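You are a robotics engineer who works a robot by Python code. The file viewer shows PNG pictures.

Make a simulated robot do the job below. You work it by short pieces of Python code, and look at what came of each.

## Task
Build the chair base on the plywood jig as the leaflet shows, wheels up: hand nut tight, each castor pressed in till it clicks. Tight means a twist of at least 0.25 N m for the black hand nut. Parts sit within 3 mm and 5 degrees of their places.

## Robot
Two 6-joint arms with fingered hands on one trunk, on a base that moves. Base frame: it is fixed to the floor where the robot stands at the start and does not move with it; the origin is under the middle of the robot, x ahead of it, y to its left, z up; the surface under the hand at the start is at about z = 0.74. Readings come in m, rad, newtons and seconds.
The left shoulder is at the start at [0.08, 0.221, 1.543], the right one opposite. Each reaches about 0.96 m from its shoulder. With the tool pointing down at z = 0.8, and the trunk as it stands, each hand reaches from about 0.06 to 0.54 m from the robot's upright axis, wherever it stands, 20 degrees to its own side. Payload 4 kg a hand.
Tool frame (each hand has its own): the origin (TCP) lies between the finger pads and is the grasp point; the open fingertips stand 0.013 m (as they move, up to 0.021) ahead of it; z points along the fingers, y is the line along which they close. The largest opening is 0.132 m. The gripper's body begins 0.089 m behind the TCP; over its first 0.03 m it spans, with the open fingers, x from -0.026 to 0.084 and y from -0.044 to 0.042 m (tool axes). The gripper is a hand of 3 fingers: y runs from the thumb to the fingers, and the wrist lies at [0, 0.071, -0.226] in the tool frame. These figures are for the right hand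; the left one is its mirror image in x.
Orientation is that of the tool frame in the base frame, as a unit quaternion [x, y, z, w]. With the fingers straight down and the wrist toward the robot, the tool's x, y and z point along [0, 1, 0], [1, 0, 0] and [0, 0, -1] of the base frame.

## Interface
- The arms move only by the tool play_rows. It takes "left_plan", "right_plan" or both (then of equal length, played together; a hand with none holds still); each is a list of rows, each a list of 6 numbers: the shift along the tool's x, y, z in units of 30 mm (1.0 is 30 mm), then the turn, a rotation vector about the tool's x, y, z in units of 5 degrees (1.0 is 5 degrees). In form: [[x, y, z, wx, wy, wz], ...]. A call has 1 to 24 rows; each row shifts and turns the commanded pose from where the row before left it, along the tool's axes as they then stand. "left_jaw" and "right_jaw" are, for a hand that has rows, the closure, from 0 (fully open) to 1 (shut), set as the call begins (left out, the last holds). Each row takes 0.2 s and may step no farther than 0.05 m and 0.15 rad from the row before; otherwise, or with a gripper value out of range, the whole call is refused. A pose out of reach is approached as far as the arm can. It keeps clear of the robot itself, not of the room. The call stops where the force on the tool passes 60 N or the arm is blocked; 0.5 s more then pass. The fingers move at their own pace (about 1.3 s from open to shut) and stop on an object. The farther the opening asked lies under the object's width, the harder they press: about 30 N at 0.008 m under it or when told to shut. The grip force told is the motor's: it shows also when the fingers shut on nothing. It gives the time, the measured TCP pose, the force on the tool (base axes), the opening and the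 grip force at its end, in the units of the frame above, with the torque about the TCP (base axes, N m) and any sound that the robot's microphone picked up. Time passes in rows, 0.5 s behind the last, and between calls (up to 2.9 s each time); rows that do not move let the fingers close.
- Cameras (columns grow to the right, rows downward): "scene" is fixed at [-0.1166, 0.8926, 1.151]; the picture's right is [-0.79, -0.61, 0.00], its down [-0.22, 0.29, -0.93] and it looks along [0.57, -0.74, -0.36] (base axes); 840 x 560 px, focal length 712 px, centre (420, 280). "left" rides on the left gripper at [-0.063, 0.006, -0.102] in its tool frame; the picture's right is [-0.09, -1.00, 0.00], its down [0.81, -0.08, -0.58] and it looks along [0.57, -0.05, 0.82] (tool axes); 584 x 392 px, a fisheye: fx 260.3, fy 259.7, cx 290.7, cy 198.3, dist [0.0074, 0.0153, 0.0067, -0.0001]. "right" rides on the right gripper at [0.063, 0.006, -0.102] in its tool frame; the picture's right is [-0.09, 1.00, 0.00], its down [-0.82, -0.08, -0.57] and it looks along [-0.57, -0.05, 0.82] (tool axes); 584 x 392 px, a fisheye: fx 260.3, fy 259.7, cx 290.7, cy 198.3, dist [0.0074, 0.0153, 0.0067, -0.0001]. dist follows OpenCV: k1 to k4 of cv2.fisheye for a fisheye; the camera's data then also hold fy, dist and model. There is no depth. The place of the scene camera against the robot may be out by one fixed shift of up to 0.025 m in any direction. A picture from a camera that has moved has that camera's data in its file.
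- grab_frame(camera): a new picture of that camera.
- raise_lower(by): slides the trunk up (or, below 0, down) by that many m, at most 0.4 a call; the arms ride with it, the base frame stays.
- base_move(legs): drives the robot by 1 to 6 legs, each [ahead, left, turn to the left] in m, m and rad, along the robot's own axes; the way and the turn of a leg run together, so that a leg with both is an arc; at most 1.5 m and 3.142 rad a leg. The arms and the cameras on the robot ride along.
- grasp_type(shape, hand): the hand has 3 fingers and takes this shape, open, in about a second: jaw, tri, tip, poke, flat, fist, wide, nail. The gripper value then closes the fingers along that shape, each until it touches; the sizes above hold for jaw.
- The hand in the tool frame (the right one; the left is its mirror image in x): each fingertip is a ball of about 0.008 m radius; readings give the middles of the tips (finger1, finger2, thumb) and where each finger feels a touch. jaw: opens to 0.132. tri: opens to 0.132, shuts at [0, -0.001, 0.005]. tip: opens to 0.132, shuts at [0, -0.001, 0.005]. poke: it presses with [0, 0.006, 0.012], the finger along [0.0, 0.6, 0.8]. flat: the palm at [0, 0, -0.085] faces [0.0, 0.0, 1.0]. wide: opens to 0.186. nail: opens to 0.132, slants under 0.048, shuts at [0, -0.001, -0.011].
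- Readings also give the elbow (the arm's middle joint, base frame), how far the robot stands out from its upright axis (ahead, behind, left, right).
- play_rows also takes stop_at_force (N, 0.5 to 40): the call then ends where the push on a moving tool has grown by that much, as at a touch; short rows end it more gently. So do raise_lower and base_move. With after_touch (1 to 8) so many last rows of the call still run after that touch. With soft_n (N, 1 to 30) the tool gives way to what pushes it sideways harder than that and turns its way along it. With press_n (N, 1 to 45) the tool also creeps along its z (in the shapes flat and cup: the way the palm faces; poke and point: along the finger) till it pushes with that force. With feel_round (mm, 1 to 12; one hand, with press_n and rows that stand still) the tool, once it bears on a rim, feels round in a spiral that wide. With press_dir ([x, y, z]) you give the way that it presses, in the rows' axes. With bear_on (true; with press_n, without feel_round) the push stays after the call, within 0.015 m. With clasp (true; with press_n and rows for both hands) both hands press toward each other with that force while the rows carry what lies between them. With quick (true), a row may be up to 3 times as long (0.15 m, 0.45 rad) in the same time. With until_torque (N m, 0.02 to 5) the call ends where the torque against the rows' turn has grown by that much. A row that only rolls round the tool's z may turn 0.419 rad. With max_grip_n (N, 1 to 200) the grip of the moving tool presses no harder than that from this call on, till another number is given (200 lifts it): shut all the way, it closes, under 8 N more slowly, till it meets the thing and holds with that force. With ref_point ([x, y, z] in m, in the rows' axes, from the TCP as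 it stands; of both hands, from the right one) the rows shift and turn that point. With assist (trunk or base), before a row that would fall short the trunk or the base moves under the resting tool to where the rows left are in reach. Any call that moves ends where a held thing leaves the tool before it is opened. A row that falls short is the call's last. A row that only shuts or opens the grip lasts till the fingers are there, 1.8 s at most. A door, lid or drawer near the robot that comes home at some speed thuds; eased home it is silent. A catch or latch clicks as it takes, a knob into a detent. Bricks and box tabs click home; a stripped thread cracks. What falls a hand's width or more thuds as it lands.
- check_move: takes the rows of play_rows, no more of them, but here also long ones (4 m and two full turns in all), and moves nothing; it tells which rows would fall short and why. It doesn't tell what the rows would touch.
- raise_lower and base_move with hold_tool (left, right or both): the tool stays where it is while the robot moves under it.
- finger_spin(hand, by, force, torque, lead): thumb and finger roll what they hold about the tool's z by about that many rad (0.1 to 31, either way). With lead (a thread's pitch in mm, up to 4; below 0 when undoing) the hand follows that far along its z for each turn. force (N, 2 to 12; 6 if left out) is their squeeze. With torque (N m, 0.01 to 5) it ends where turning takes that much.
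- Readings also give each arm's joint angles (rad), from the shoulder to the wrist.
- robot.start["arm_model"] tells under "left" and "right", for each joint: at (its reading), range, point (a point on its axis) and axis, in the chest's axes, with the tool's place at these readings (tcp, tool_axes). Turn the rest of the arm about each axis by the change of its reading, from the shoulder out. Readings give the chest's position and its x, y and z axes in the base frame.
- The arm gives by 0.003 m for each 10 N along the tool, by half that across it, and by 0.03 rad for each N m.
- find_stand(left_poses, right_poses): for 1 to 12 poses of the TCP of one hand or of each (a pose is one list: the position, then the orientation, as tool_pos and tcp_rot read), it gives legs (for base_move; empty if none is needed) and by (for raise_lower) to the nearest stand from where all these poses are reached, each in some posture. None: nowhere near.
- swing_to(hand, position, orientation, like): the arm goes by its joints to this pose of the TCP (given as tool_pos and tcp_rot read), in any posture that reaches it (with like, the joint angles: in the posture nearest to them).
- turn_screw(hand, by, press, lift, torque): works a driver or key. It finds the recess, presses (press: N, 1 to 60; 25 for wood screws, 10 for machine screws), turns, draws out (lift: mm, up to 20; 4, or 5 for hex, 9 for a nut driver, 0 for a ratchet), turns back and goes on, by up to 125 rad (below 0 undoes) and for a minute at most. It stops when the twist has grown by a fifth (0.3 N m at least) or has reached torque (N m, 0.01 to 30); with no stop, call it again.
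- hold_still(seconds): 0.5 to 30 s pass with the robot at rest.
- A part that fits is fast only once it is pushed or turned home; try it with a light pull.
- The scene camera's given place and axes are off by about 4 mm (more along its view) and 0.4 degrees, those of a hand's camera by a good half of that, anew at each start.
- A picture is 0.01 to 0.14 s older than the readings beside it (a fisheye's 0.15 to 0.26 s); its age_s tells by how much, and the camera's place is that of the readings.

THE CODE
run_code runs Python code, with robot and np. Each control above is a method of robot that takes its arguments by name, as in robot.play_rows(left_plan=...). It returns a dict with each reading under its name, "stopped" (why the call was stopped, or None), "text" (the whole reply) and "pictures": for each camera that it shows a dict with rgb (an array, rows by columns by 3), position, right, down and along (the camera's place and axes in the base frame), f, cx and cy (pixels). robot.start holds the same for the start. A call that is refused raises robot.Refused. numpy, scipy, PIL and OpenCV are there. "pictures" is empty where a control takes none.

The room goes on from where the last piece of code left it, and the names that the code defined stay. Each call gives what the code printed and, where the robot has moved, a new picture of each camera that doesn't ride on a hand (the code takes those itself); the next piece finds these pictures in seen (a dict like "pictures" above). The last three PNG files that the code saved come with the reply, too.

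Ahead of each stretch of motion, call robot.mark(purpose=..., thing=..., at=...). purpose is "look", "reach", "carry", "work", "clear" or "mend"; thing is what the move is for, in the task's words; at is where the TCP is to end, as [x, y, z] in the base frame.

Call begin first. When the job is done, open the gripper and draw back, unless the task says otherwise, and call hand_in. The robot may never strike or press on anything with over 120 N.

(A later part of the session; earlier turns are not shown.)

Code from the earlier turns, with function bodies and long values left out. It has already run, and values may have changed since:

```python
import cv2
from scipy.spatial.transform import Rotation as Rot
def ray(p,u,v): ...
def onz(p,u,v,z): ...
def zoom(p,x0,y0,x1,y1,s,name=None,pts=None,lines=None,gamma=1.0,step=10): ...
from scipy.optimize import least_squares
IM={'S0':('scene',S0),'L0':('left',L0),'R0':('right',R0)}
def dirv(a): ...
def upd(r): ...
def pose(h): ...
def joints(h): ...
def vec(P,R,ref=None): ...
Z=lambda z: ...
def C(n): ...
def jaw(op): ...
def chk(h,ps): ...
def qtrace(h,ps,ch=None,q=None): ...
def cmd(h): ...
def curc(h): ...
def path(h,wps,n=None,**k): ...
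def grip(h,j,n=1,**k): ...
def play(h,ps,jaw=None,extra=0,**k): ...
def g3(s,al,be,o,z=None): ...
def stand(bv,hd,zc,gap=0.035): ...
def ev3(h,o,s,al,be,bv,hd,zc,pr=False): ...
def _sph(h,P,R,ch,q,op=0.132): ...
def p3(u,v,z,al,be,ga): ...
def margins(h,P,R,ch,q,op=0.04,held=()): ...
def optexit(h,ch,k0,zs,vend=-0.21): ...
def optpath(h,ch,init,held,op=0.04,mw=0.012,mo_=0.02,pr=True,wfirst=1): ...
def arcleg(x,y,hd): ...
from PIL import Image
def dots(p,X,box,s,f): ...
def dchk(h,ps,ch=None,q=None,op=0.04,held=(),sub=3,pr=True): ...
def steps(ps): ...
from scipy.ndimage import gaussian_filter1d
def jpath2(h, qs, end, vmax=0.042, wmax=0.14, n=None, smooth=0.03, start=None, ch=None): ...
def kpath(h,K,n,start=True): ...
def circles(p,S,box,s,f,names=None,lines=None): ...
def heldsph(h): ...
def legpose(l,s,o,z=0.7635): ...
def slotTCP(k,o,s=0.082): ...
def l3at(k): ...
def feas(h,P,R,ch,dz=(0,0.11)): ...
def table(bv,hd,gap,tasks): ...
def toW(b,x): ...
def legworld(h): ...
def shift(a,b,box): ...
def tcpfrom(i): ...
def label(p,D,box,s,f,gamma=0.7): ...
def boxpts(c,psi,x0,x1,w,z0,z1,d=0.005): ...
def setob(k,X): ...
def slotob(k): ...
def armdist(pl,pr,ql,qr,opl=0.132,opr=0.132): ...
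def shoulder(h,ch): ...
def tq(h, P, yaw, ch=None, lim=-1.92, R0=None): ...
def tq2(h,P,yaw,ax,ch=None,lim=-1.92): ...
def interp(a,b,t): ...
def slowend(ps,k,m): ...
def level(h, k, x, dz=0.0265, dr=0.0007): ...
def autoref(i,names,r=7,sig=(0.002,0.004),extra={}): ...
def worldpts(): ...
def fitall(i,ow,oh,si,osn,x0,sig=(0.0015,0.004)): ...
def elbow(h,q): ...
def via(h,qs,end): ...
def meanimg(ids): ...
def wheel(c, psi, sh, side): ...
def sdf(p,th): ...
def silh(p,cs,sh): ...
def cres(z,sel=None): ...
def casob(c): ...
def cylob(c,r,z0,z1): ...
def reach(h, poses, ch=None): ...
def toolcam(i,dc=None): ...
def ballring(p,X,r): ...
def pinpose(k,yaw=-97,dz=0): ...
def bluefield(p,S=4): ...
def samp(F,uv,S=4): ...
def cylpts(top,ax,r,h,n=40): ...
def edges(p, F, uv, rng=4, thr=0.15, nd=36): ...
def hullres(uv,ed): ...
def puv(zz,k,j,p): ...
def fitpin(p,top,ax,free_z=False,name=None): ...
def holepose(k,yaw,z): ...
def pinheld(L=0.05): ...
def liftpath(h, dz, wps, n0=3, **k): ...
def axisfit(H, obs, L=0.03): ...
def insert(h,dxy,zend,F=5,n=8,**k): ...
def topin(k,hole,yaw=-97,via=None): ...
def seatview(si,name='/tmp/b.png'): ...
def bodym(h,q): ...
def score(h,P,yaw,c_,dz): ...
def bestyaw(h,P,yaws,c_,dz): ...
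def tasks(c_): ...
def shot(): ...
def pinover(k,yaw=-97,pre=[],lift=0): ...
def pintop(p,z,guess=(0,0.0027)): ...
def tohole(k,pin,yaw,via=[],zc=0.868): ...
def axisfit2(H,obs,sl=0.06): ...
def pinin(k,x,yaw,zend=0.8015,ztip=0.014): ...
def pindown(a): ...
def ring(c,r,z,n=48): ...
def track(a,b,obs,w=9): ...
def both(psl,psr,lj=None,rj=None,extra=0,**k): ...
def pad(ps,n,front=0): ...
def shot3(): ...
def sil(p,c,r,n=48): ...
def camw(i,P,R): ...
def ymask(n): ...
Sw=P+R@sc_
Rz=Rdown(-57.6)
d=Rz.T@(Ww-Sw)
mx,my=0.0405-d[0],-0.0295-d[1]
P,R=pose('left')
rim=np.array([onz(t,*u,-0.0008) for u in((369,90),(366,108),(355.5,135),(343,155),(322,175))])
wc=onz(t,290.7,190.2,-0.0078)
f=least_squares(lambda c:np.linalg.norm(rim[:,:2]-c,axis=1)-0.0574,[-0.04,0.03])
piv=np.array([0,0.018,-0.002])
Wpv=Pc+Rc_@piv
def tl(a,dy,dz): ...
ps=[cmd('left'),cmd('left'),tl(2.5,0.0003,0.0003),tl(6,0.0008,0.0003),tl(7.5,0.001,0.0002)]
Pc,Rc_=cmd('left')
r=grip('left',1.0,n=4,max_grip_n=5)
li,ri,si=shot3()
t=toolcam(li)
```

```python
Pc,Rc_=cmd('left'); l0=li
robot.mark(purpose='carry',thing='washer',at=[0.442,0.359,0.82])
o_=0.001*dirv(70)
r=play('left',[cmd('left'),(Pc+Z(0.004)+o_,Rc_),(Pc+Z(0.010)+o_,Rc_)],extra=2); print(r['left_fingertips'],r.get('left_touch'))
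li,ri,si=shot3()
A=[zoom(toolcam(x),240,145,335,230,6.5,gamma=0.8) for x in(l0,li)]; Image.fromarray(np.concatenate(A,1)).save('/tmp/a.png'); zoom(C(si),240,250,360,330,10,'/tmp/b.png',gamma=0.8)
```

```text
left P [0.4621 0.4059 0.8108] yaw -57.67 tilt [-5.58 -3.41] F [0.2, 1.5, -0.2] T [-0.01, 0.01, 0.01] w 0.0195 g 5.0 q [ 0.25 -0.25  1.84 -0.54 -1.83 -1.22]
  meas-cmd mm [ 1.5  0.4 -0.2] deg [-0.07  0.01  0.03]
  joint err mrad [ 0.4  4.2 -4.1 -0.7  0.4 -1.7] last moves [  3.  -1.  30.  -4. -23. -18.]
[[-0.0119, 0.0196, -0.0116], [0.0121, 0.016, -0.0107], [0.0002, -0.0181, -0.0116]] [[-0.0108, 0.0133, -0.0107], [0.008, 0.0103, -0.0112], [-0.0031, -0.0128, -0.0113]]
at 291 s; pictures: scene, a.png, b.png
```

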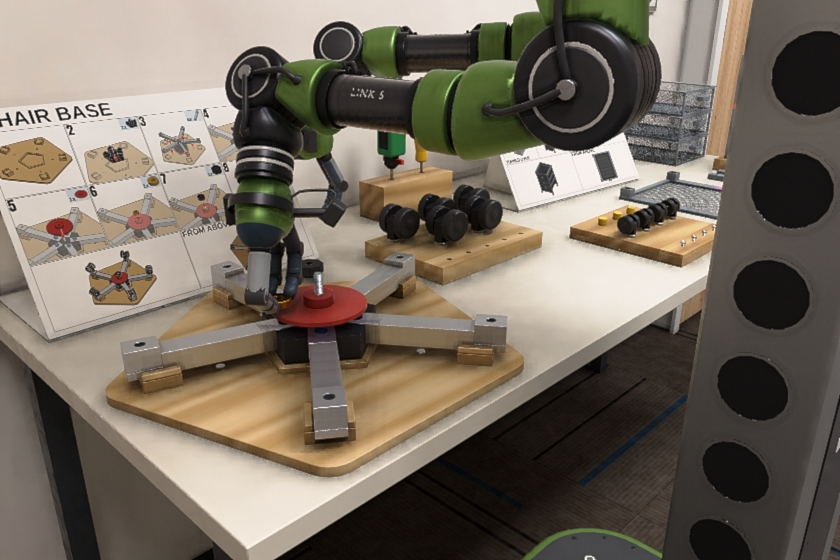

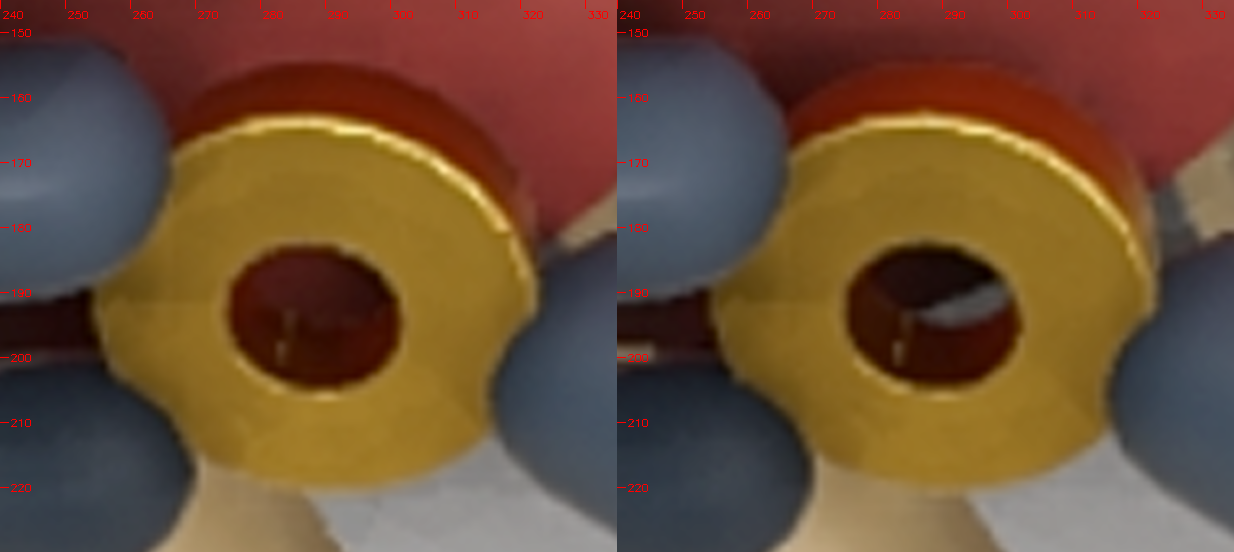

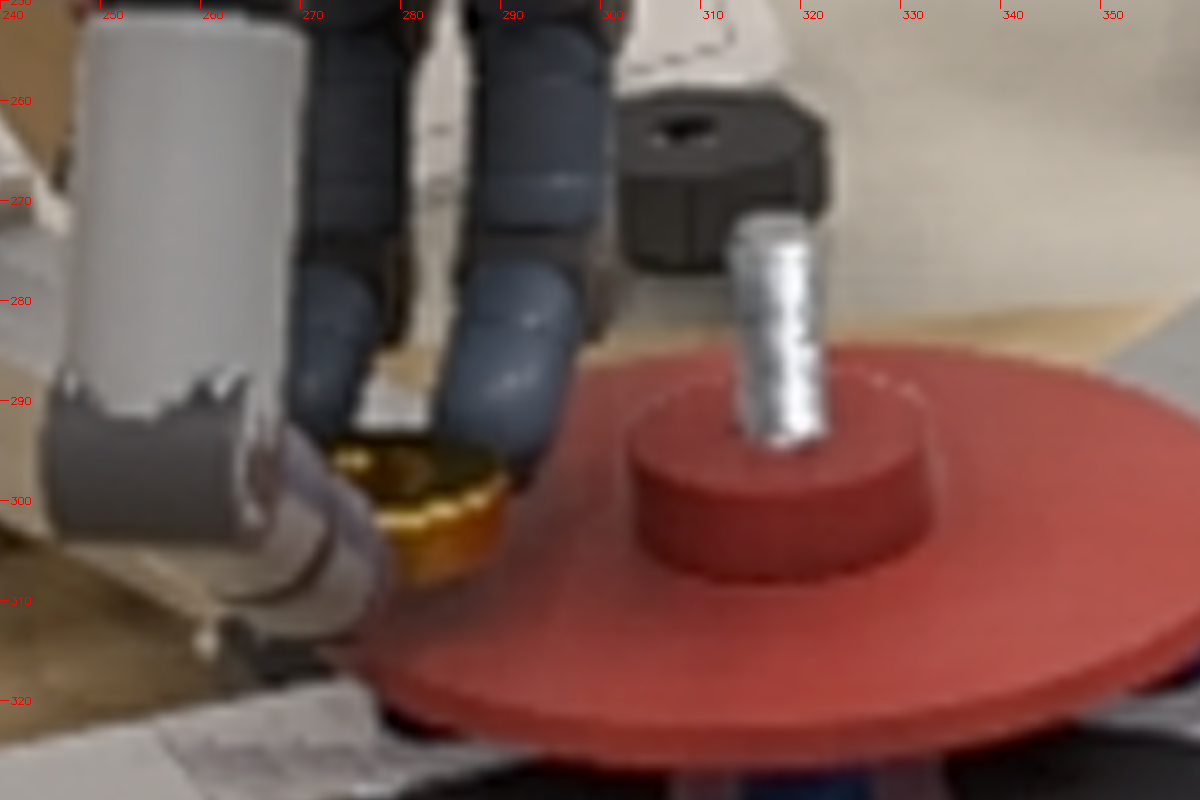

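```python
from scipy.ndimage import map_coordinates
def edgepts(p,c,angs,r0,r1,fn,sign=1):
    g=fn(p['rgb'].astype(float)); out=[]
    for a in np.radians(angs):
        rr=np.arange(r0,r1,0.1); v=gaussian_filter1d(map_coordinates(g,[c[1]+rr*np.sin(a),c[0]+rr*np.cos(a)],order=3),4); k=np.argmax(sign*np.gradient(v)); out.append((c[0]+rr[k]*np.cos(a),c[1]+rr[k]*np.sin(a)))
    return np.array(out)
def fitwasher(t,c0,x0):
    G=lambda a:a[...,1]-a[...,2]
    hole=edgepts(t,c0,range(0,360,15),8,17,G,1)
    outer=edgepts(t,c0,list(range(50,125,6))+list(range(172,186,4))+list(range(-30,-4,6)),22,38,G,-1)
    top=edgepts(t,c0,range(-125,-40,8),24,36,lambda a:a[...,1],-1)
    def pl(x): return Rot.from_rotvec([x[3],x[4],0]).apply([0,0,-1])
    def rad(x,uv):
        n=pl(x); o=[]
        for u in uv:
            oo,dd=ray(t,*u); X=oo+dd*((x[:3]-oo)@n)/(dd@n); o.append(np.linalg.norm(X-x[:3]))
        return np.array(o)
    s=least_squares(lambda x:np.r_[rad(x,hole)-x[5],rad(x,outer)-0.0141,rad(x,top)-0.0143]/0.0002,x0,x_scale=[.001]*3+[.02,.02,.001],loss='soft_l1')
    print('centre',s.x[:3].round(4),'tilt',np.degrees(s.x[3:5]).round(1),'hole r',s.x[5].round(4),'rms',np.sqrt(np.mean(s.fun**2)).round(2)); return s.x,np.r_[hole,outer,top]
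xw,E_=fitwasher(toolcam(li),(288.3,193.6),[0,0,-0.011,0,0,0.0056])
for nm,c0 in(('L5',(287.3,192.6)),):
    fitwasher(toolcam('L4'),c0,[0,0,-0.009,0,0,0.0056])
im=zoom(toolcam(li),240,145,335,230,11,gamma=0.8)
for u,v in E_: cv2.circle(im,(int((u-240)*11),int((v-145)*11)),2,(0,255,0),-1)
Image.fromarray(im).save('/tmp/a.png')
P,R=pose('left'); print('normal in world',(R@Rot.from_rotvec([xw[3],xw[4],0]).apply([0,0,-1])).round(3))
```

```text
centre [-0.0044  0.0009 -0.016 ] tilt [ 6.5 -3.2] hole r 0.0054 rms 0.48
centre [-0.0017  0.001  -0.0115] tilt [-1.1 -0.6] hole r 0.0056 rms 0.63
normal in world [0.049 0.031 0.998]
at 291 s; pictures: a.png
```

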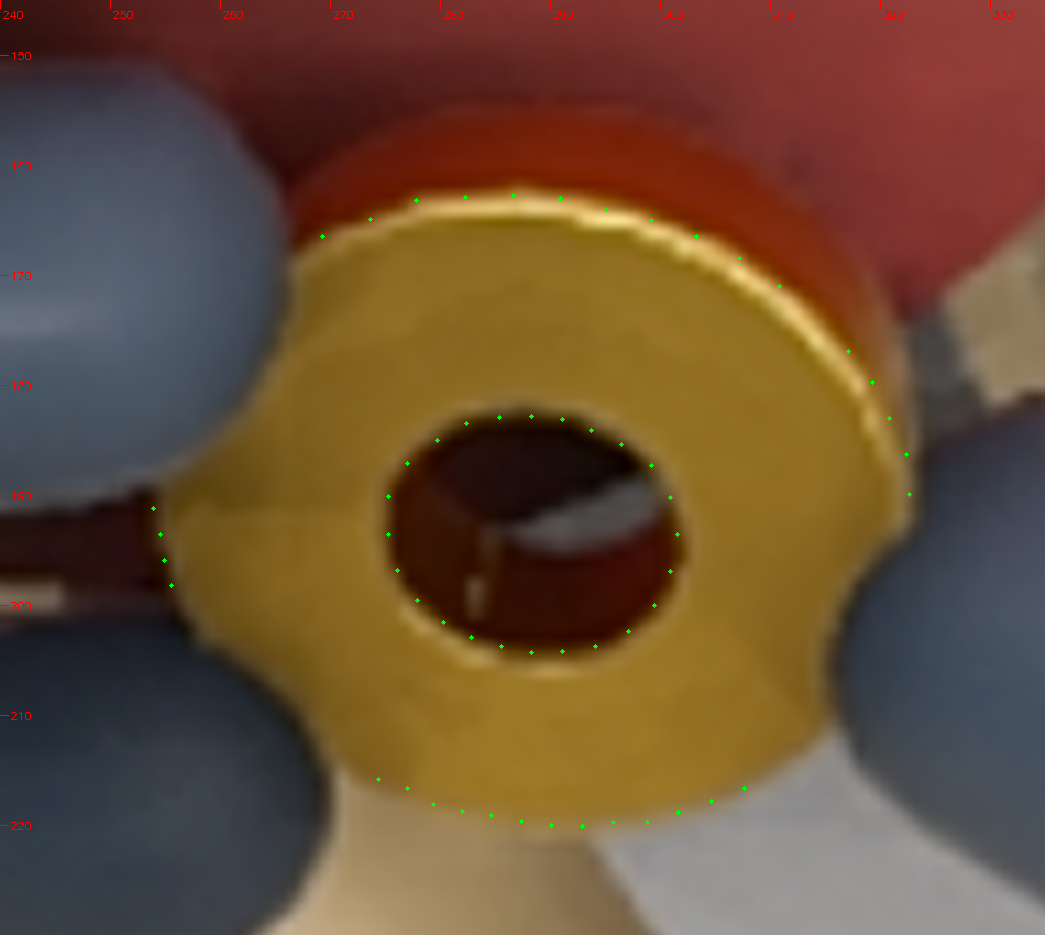

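```python
nt=Rot.from_rotvec(np.radians([7.3,-2.7,0])).apply([0,0,-1]); WT=onz(toolcam(li),288.4,193.5,-0.013); WB=WT-0.007*nt; print(WT,WB)
Pc,Rc_=cmd('left'); Pm,Rm=pose('left')
def level(R,n):
    v=R@n; ax=np.cross(v,Z(1)); return Rot.from_rotvec(ax/np.linalg.norm(ax)*np.arcsin(np.linalg.norm(ax))).as_matrix()@R
R1=Rot.from_euler('z',-14,degrees=True).as_matrix()@level(Rc_,nt)
SL=np.array([0.4415,0.3585,0.8455]); Pend=SL+Z(0.0065)-R1@WB; print(Pend,vec(Pend,R1))
w1=vec(Pend,R1); w0=curc('left'); mid=w0+(w1-w0)*0.12; mid[2]=0.846; mid2=w0+(w1-w0)*0.6; mid2[2]=Pend[2]+0.006
ps=path('left',[mid,mid2,w1],v=0.017,blend=0.012); steps(ps); Q=qtrace('left',ps); ok=chk('left',ps)
for (P,R),q in zip(ps,Q): print(vec(P,R).round(4),q[4].round(2),'stud in tool',(R.T@(SL-P)).round(3))
d=armdist(ps,[pose('right')]*len(ps),joints('left'),joints('right'),0.06,0.045)
```

```text
[-0.0026  0.0007 -0.013 ] [-0.0029 -0.0001 -0.0061]
[0.4448 0.3586 0.8461] [  0.4448   0.3586   0.8461 -71.7588  -6.088   -4.8494]
max step 0.014 m 0.072 rad
every row is in reach
[  0.4606   0.4055   0.811  -57.5986  -5.5883  -3.439 ] -1.83 stud in tool [-0.041  0.033 -0.031]
[  0.4603   0.4045   0.8173 -57.9077  -5.5992  -3.4698] -1.84 stud in tool [-0.04   0.032 -0.025]
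[  0.4596   0.4025   0.8294 -58.4916  -5.6198  -3.528 ] -1.86 stud in tool [-0.038  0.03  -0.013]
[  0.4582   0.3983   0.8429 -59.7594  -5.6645  -3.6543] -1.89 stud in tool [-0.034  0.026  0.   ]
[  0.4542   0.3866   0.8496 -63.2947  -5.7893  -4.0064] -1.88 stud in tool [-0.024  0.019  0.006]
[  0.4497   0.3731   0.8502 -67.3868  -5.9337  -4.4139] -1.86 stud in tool [-0.013  0.01   0.006]
[  0.4463   0.3632   0.8476 -70.3802  -6.0394  -4.7121] -1.83 stud in tool [-0.006  0.003  0.002]
[  0.4448   0.3586   0.8461 -71.7588  -6.088   -4.8494] -1.82 stud in tool [-0.003 -0.001  0.   ]
arms (0.153, 'wrist', 'wrist', 7)
at 291 s; pictures: scene
```

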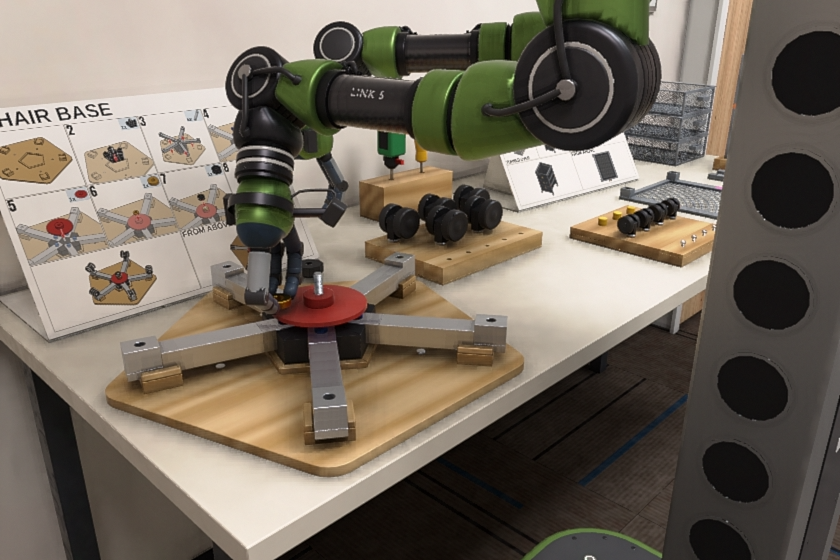

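```python
r=play('left',ps,extra=2); print(r['left_fingertips'],r.get('left_touch'))
li,ri,si=shot3()
zoom(toolcam(li),220,100,360,240,8,'/tmp/a.png',gamma=0.8); zoom(C(si),280,240,355,310,14,'/tmp/b.png',gamma=0.8)
```

```text
left P [0.4451 0.3589 0.8473] yaw -71.77 tilt [-6.33 -4.73] F [-0.3, -0.5, -0.2] T [0.0, 0.0, -0.02] w 0.0194 g 5.2 q [ 0.07 -0.36  2.03 -0.56 -1.82 -1.28]
  meas-cmd mm [0.3 0.3 1.2] deg [-0.02 -0.24  0.12]
  joint err mrad [ 5.   1.8  2.5  2.8 -2.5 -7.8] last moves [-117.  -62.   37.   -1.   62.    4.]
[[-0.0119, 0.0196, -0.0116], [0.0121, 0.016, -0.0107], [0.0002, -0.0181, -0.0116]] [[-0.0097, 0.0127, -0.0112], [0.0072, 0.0101, -0.0112], [-0.0023, -0.0123, -0.0109]]
at 292 s; pictures: scene, a.png, b.png
```

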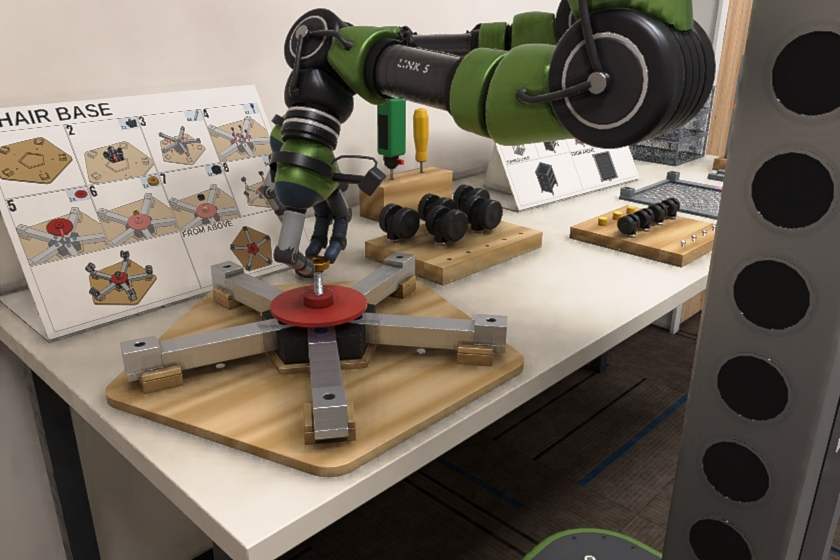

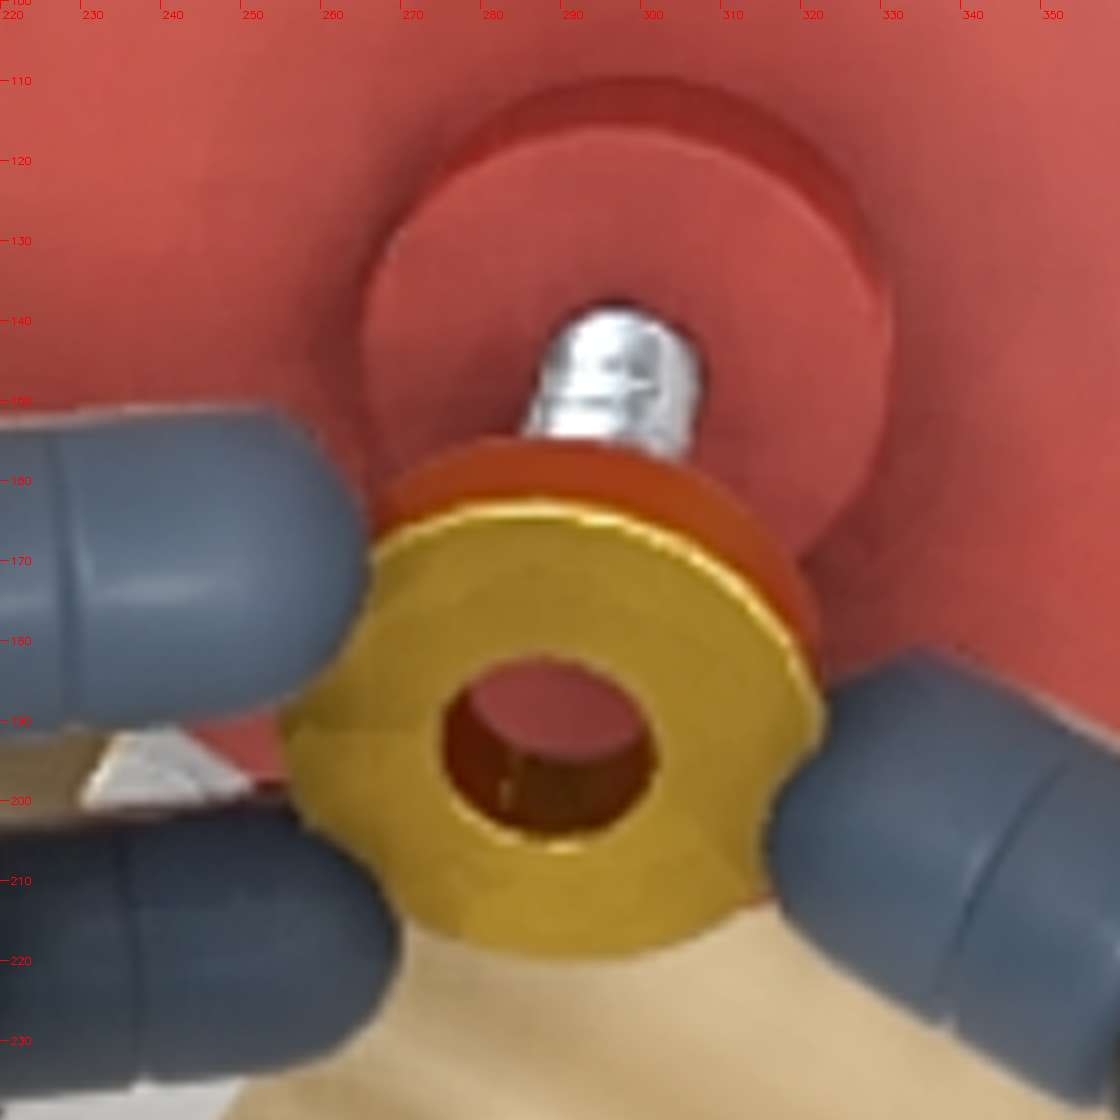

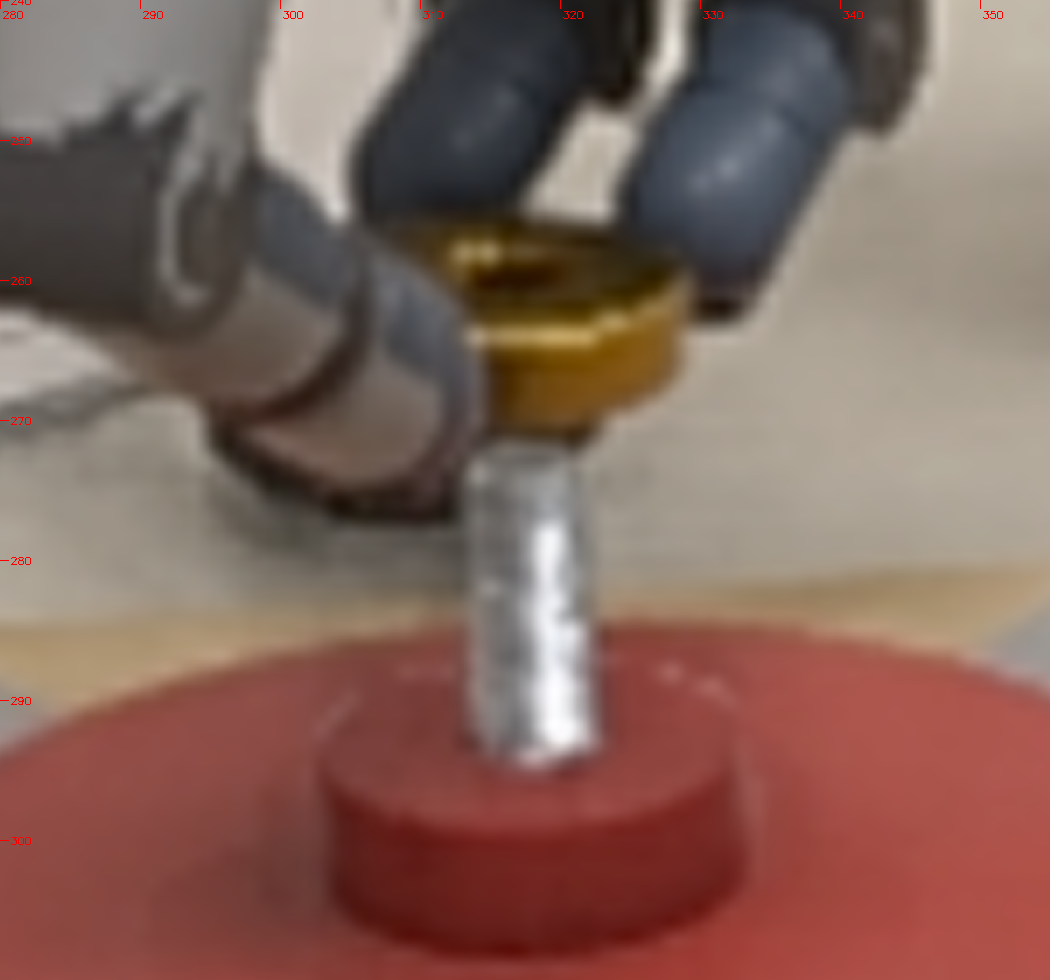

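```python
xw2,E_=fitwasher(toolcam(li),(288.6,193.2),[0,0,-0.011,0,0,0.0056])
P,R=pose('left'); cl=camw(li,P,R)
print('stud foot',onz(cl,297.3,146.9,0.8185).round(4),'boss',onz(cl,298.4,146,0.8185).round(4))
wt=P+R@onz(toolcam(li),288.6,193.2,-0.013); n_=R@Rot.from_rotvec([xw2[3]+0.015,xw2[4]+0.01,0]).apply([0,0,-1]); print('washer top',wt.round(4),'normal',n_.round(3))
# overlay, shifted to the model frame
off=np.array([0.4408,0.3566,0.849])-np.r_[onz(cl,297.3,146.9,0.8185)[:2],0.8455]
def disc(c,n,r):
    a=np.cross(n,[0,1,0]); a/=np.linalg.norm(a); b=np.cross(n,a); t=np.linspace(0,2*np.pi,49); return c+r*(np.cos(t)[:,None]*a+np.sin(t)[:,None]*b)
L=[disc(wt+off,n_,0.0145),disc(wt+off,n_,0.0056),disc(wt+off-0.007*n_,n_,0.0145),ring([0.4408,0.3566],0.0042,0.849)]
zoom(C(si),295,245,340,285,24,'/tmp/b.png',gamma=0.7,lines=L,step=5)
zoom(cl,240,110,340,230,9,'/tmp/a.png',gamma=0.8,lines=[x-off for x in L]+[ring(onz(cl,297.3,146.9,0.8185),0.0182,0.8185),ring(onz(cl,297.3,146.9,0.8185),0.005,0.8185)])
```

```text
centre [-0.0033  0.0008 -0.0142] tilt [ 6.1 -1.3] hole r 0.0055 rms 0.45
stud foot [0.4409 0.3573 0.8185] boss [0.4401 0.3576 0.8185]
washer top [0.4417 0.3588 0.8601] normal [-0.032 -0.001  0.999]
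at 292 s; pictures: b.png, a.png
```

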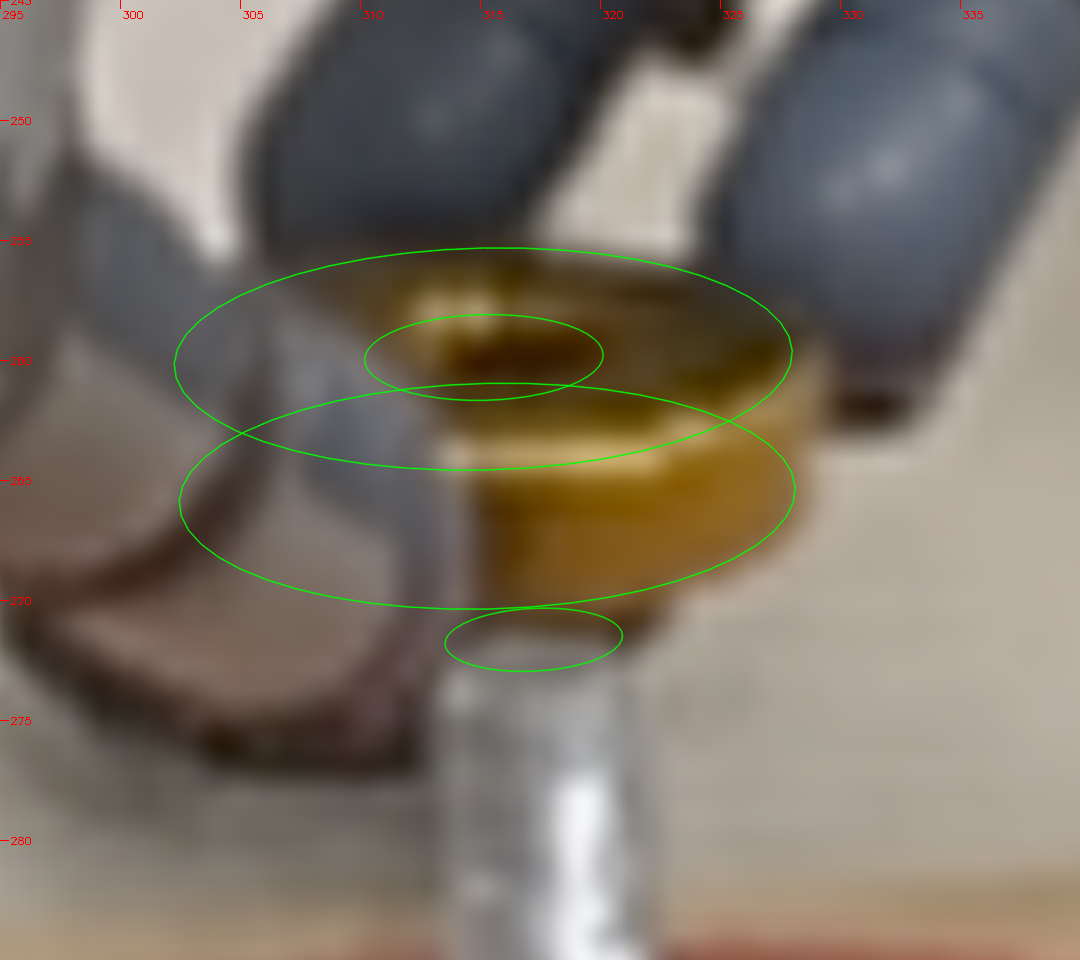

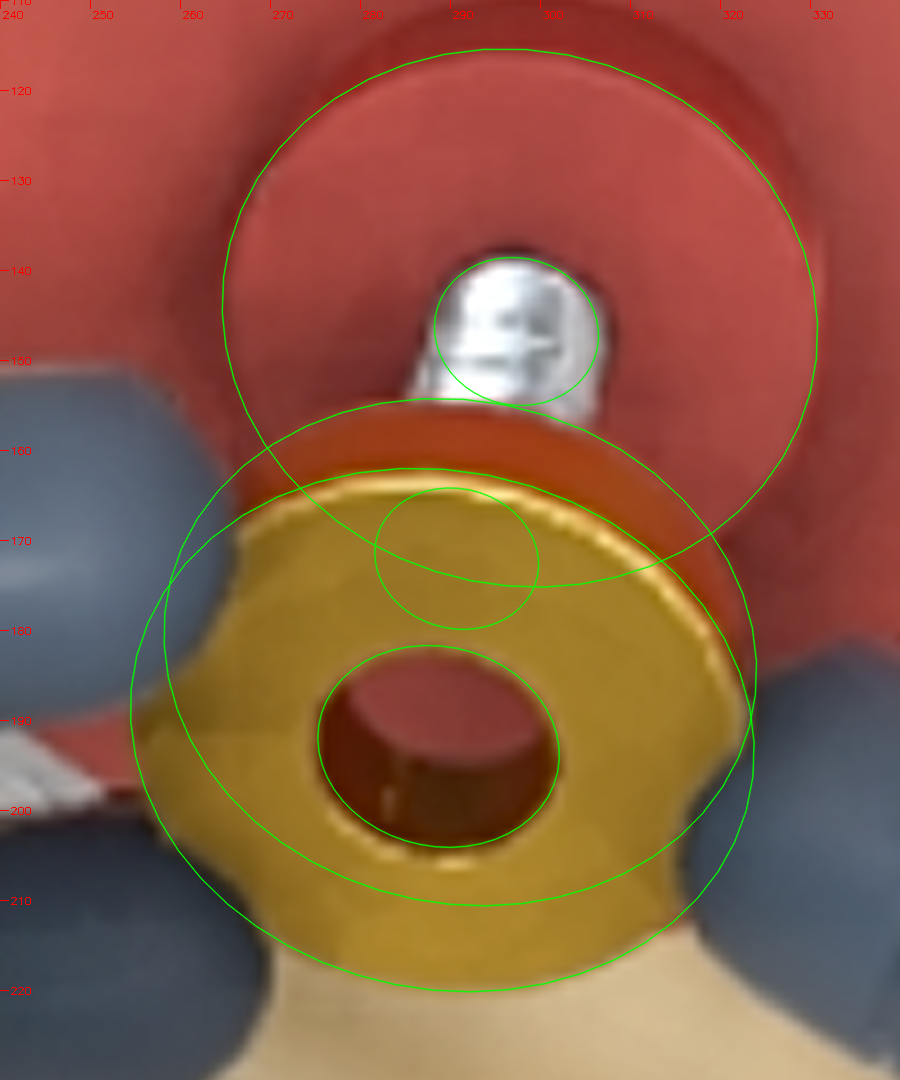

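```python
Pc,Rc_=cmd('left'); WT=onz(toolcam(li),288.6,193.2,-0.0125); nt=R.T@np.array([-0.04,-0.015,0.999]); WBt=WT-0.007*nt
R2=level(Rc_,nt); W0=Pc+Rc_@WBt; W1=W0+[0.0001,-0.0011,0]
ps=[cmd('left')]+[(W1-Z(dz)-R2@WBt,R2) for dz in(0.003,0.006,0.009,0.012,0.016,0.020,0.024,0.028)]
ps[1]=interp(cmd('left'),(W1-Z(0.004)-R2@WBt,R2),0.7)
r=play('left',ps,stop_at_force=2.5); print(r['left_fingertips'],r.get('left_touch'))
r=upd(robot.hold_still(seconds=0.5)); print(r.get('left_mean force'))
li,ri,si=shot3()
zoom(toolcam(li),220,120,360,250,8,'/tmp/a.png',gamma=0.8); zoom(C(si),280,245,355,315,14,'/tmp/b.png',gamma=0.8)
```

```text
left P [0.4455 0.3581 0.8201] yaw -71.55 tilt [-7.25 -2.57] F [-1.3, 0.8, -0.2] T [-0.03, 0.0, -0.01] w 0.0194 g 5.0 q [ 0.08 -0.33  1.93 -0.54 -1.79 -1.28]
  meas-cmd mm [0.8 0.7 2.1] deg [ 0.04 -0.07 -0.12]
  joint err mrad [ 3.8  0.5  5.9  0.2 -2.2 -4.9] last moves [ -0.   2. -37.   4.  30.  18.]
[[-0.0119, 0.0196, -0.0116], [0.0121, 0.016, -0.0107], [0.0002, -0.0181, -0.0116]] [[-0.0102, 0.013, -0.0109], [0.0082, 0.0101, -0.0114], [-0.0019, -0.0119, -0.0111]]
[-0.72, 0.69, 0.12]
at 295 s; pictures: scene, a.png, b.png
```

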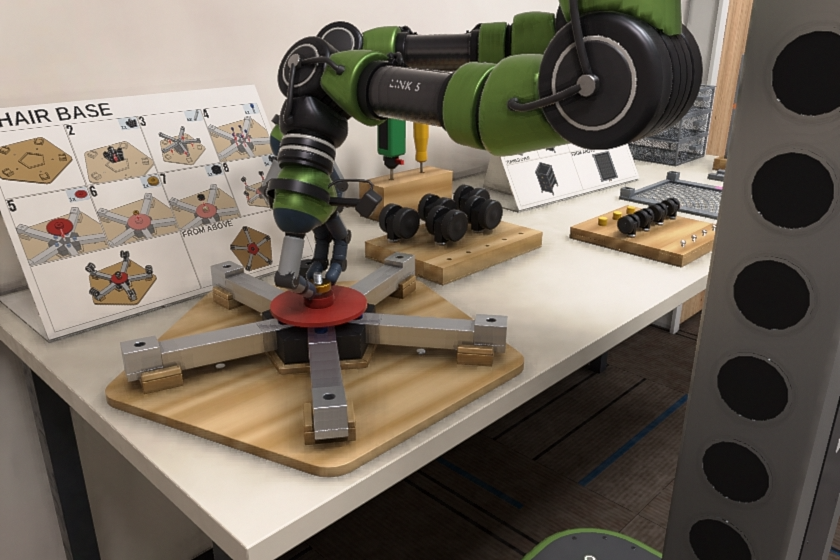

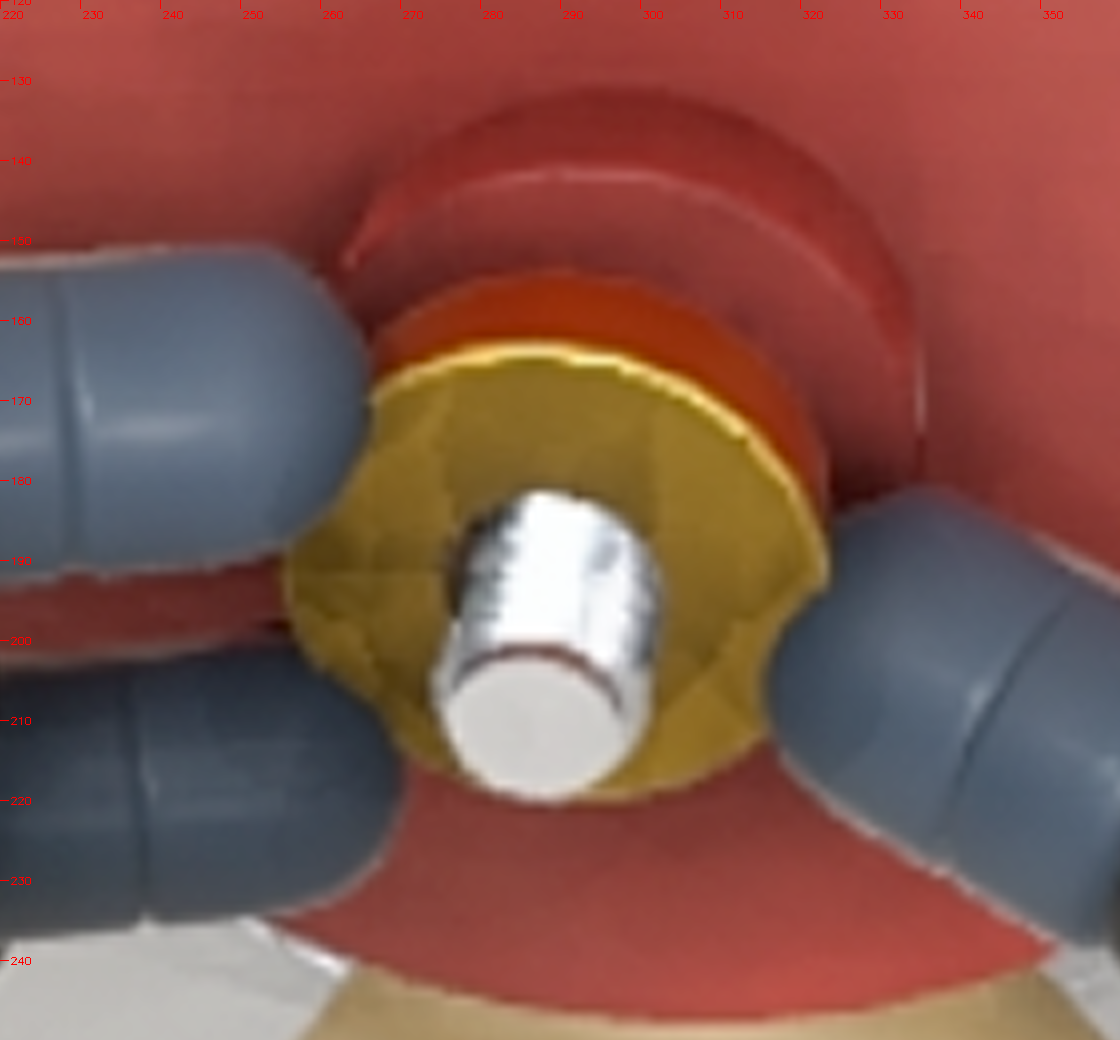

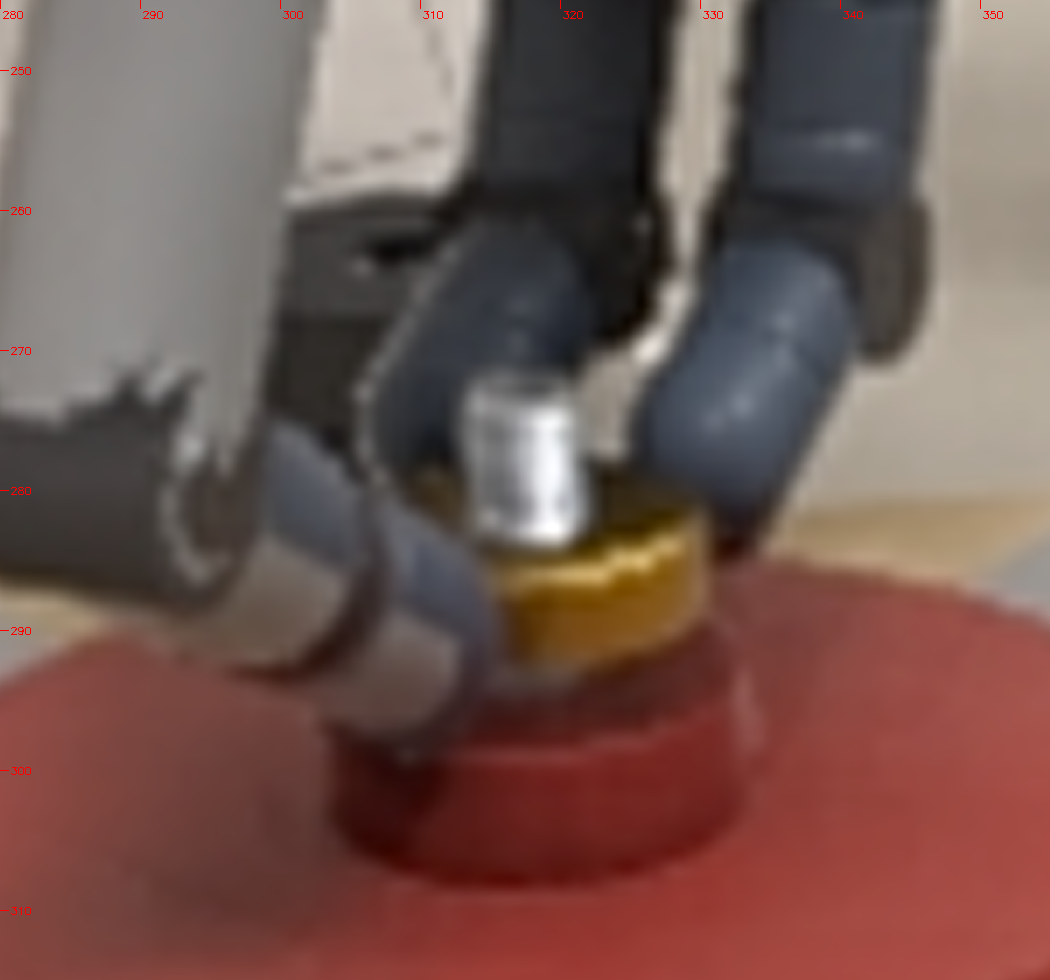

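```python
print([k for k in IM if k[0] in 'LR'][-40:])
# rectify the leaflet's top view from the left picture L6 and the right one
a=zoom(C('L6'),200,283,268,348,14,gamma=0.9); Image.fromarray(a).save('/tmp/a.png')
zoom(C(ri),100,45,225,125,10,'/tmp/b.png',gamma=0.9)
zoom(C(ri),465,55,584,215,7,'/tmp/c.png',gamma=0.6)
```

```text
['R66', 'R67', 'R68', 'R69', 'R70', 'L2', 'R71', 'L3', 'R72', 'L4', 'R73', 'L5', 'R74', 'L6', 'R75', 'L7', 'R76', 'L8', 'R77', 'L9', 'R78', 'L10', 'L11', 'L12', 'R79', 'L13', 'R80', 'L14', 'R81', 'L15', 'R82', 'L16', 'R83', 'L17', 'R84', 'L18', 'R85', 'L19', 'R86', 'L20']
at 295 s; pictures: a.png, b.png, c.png
```

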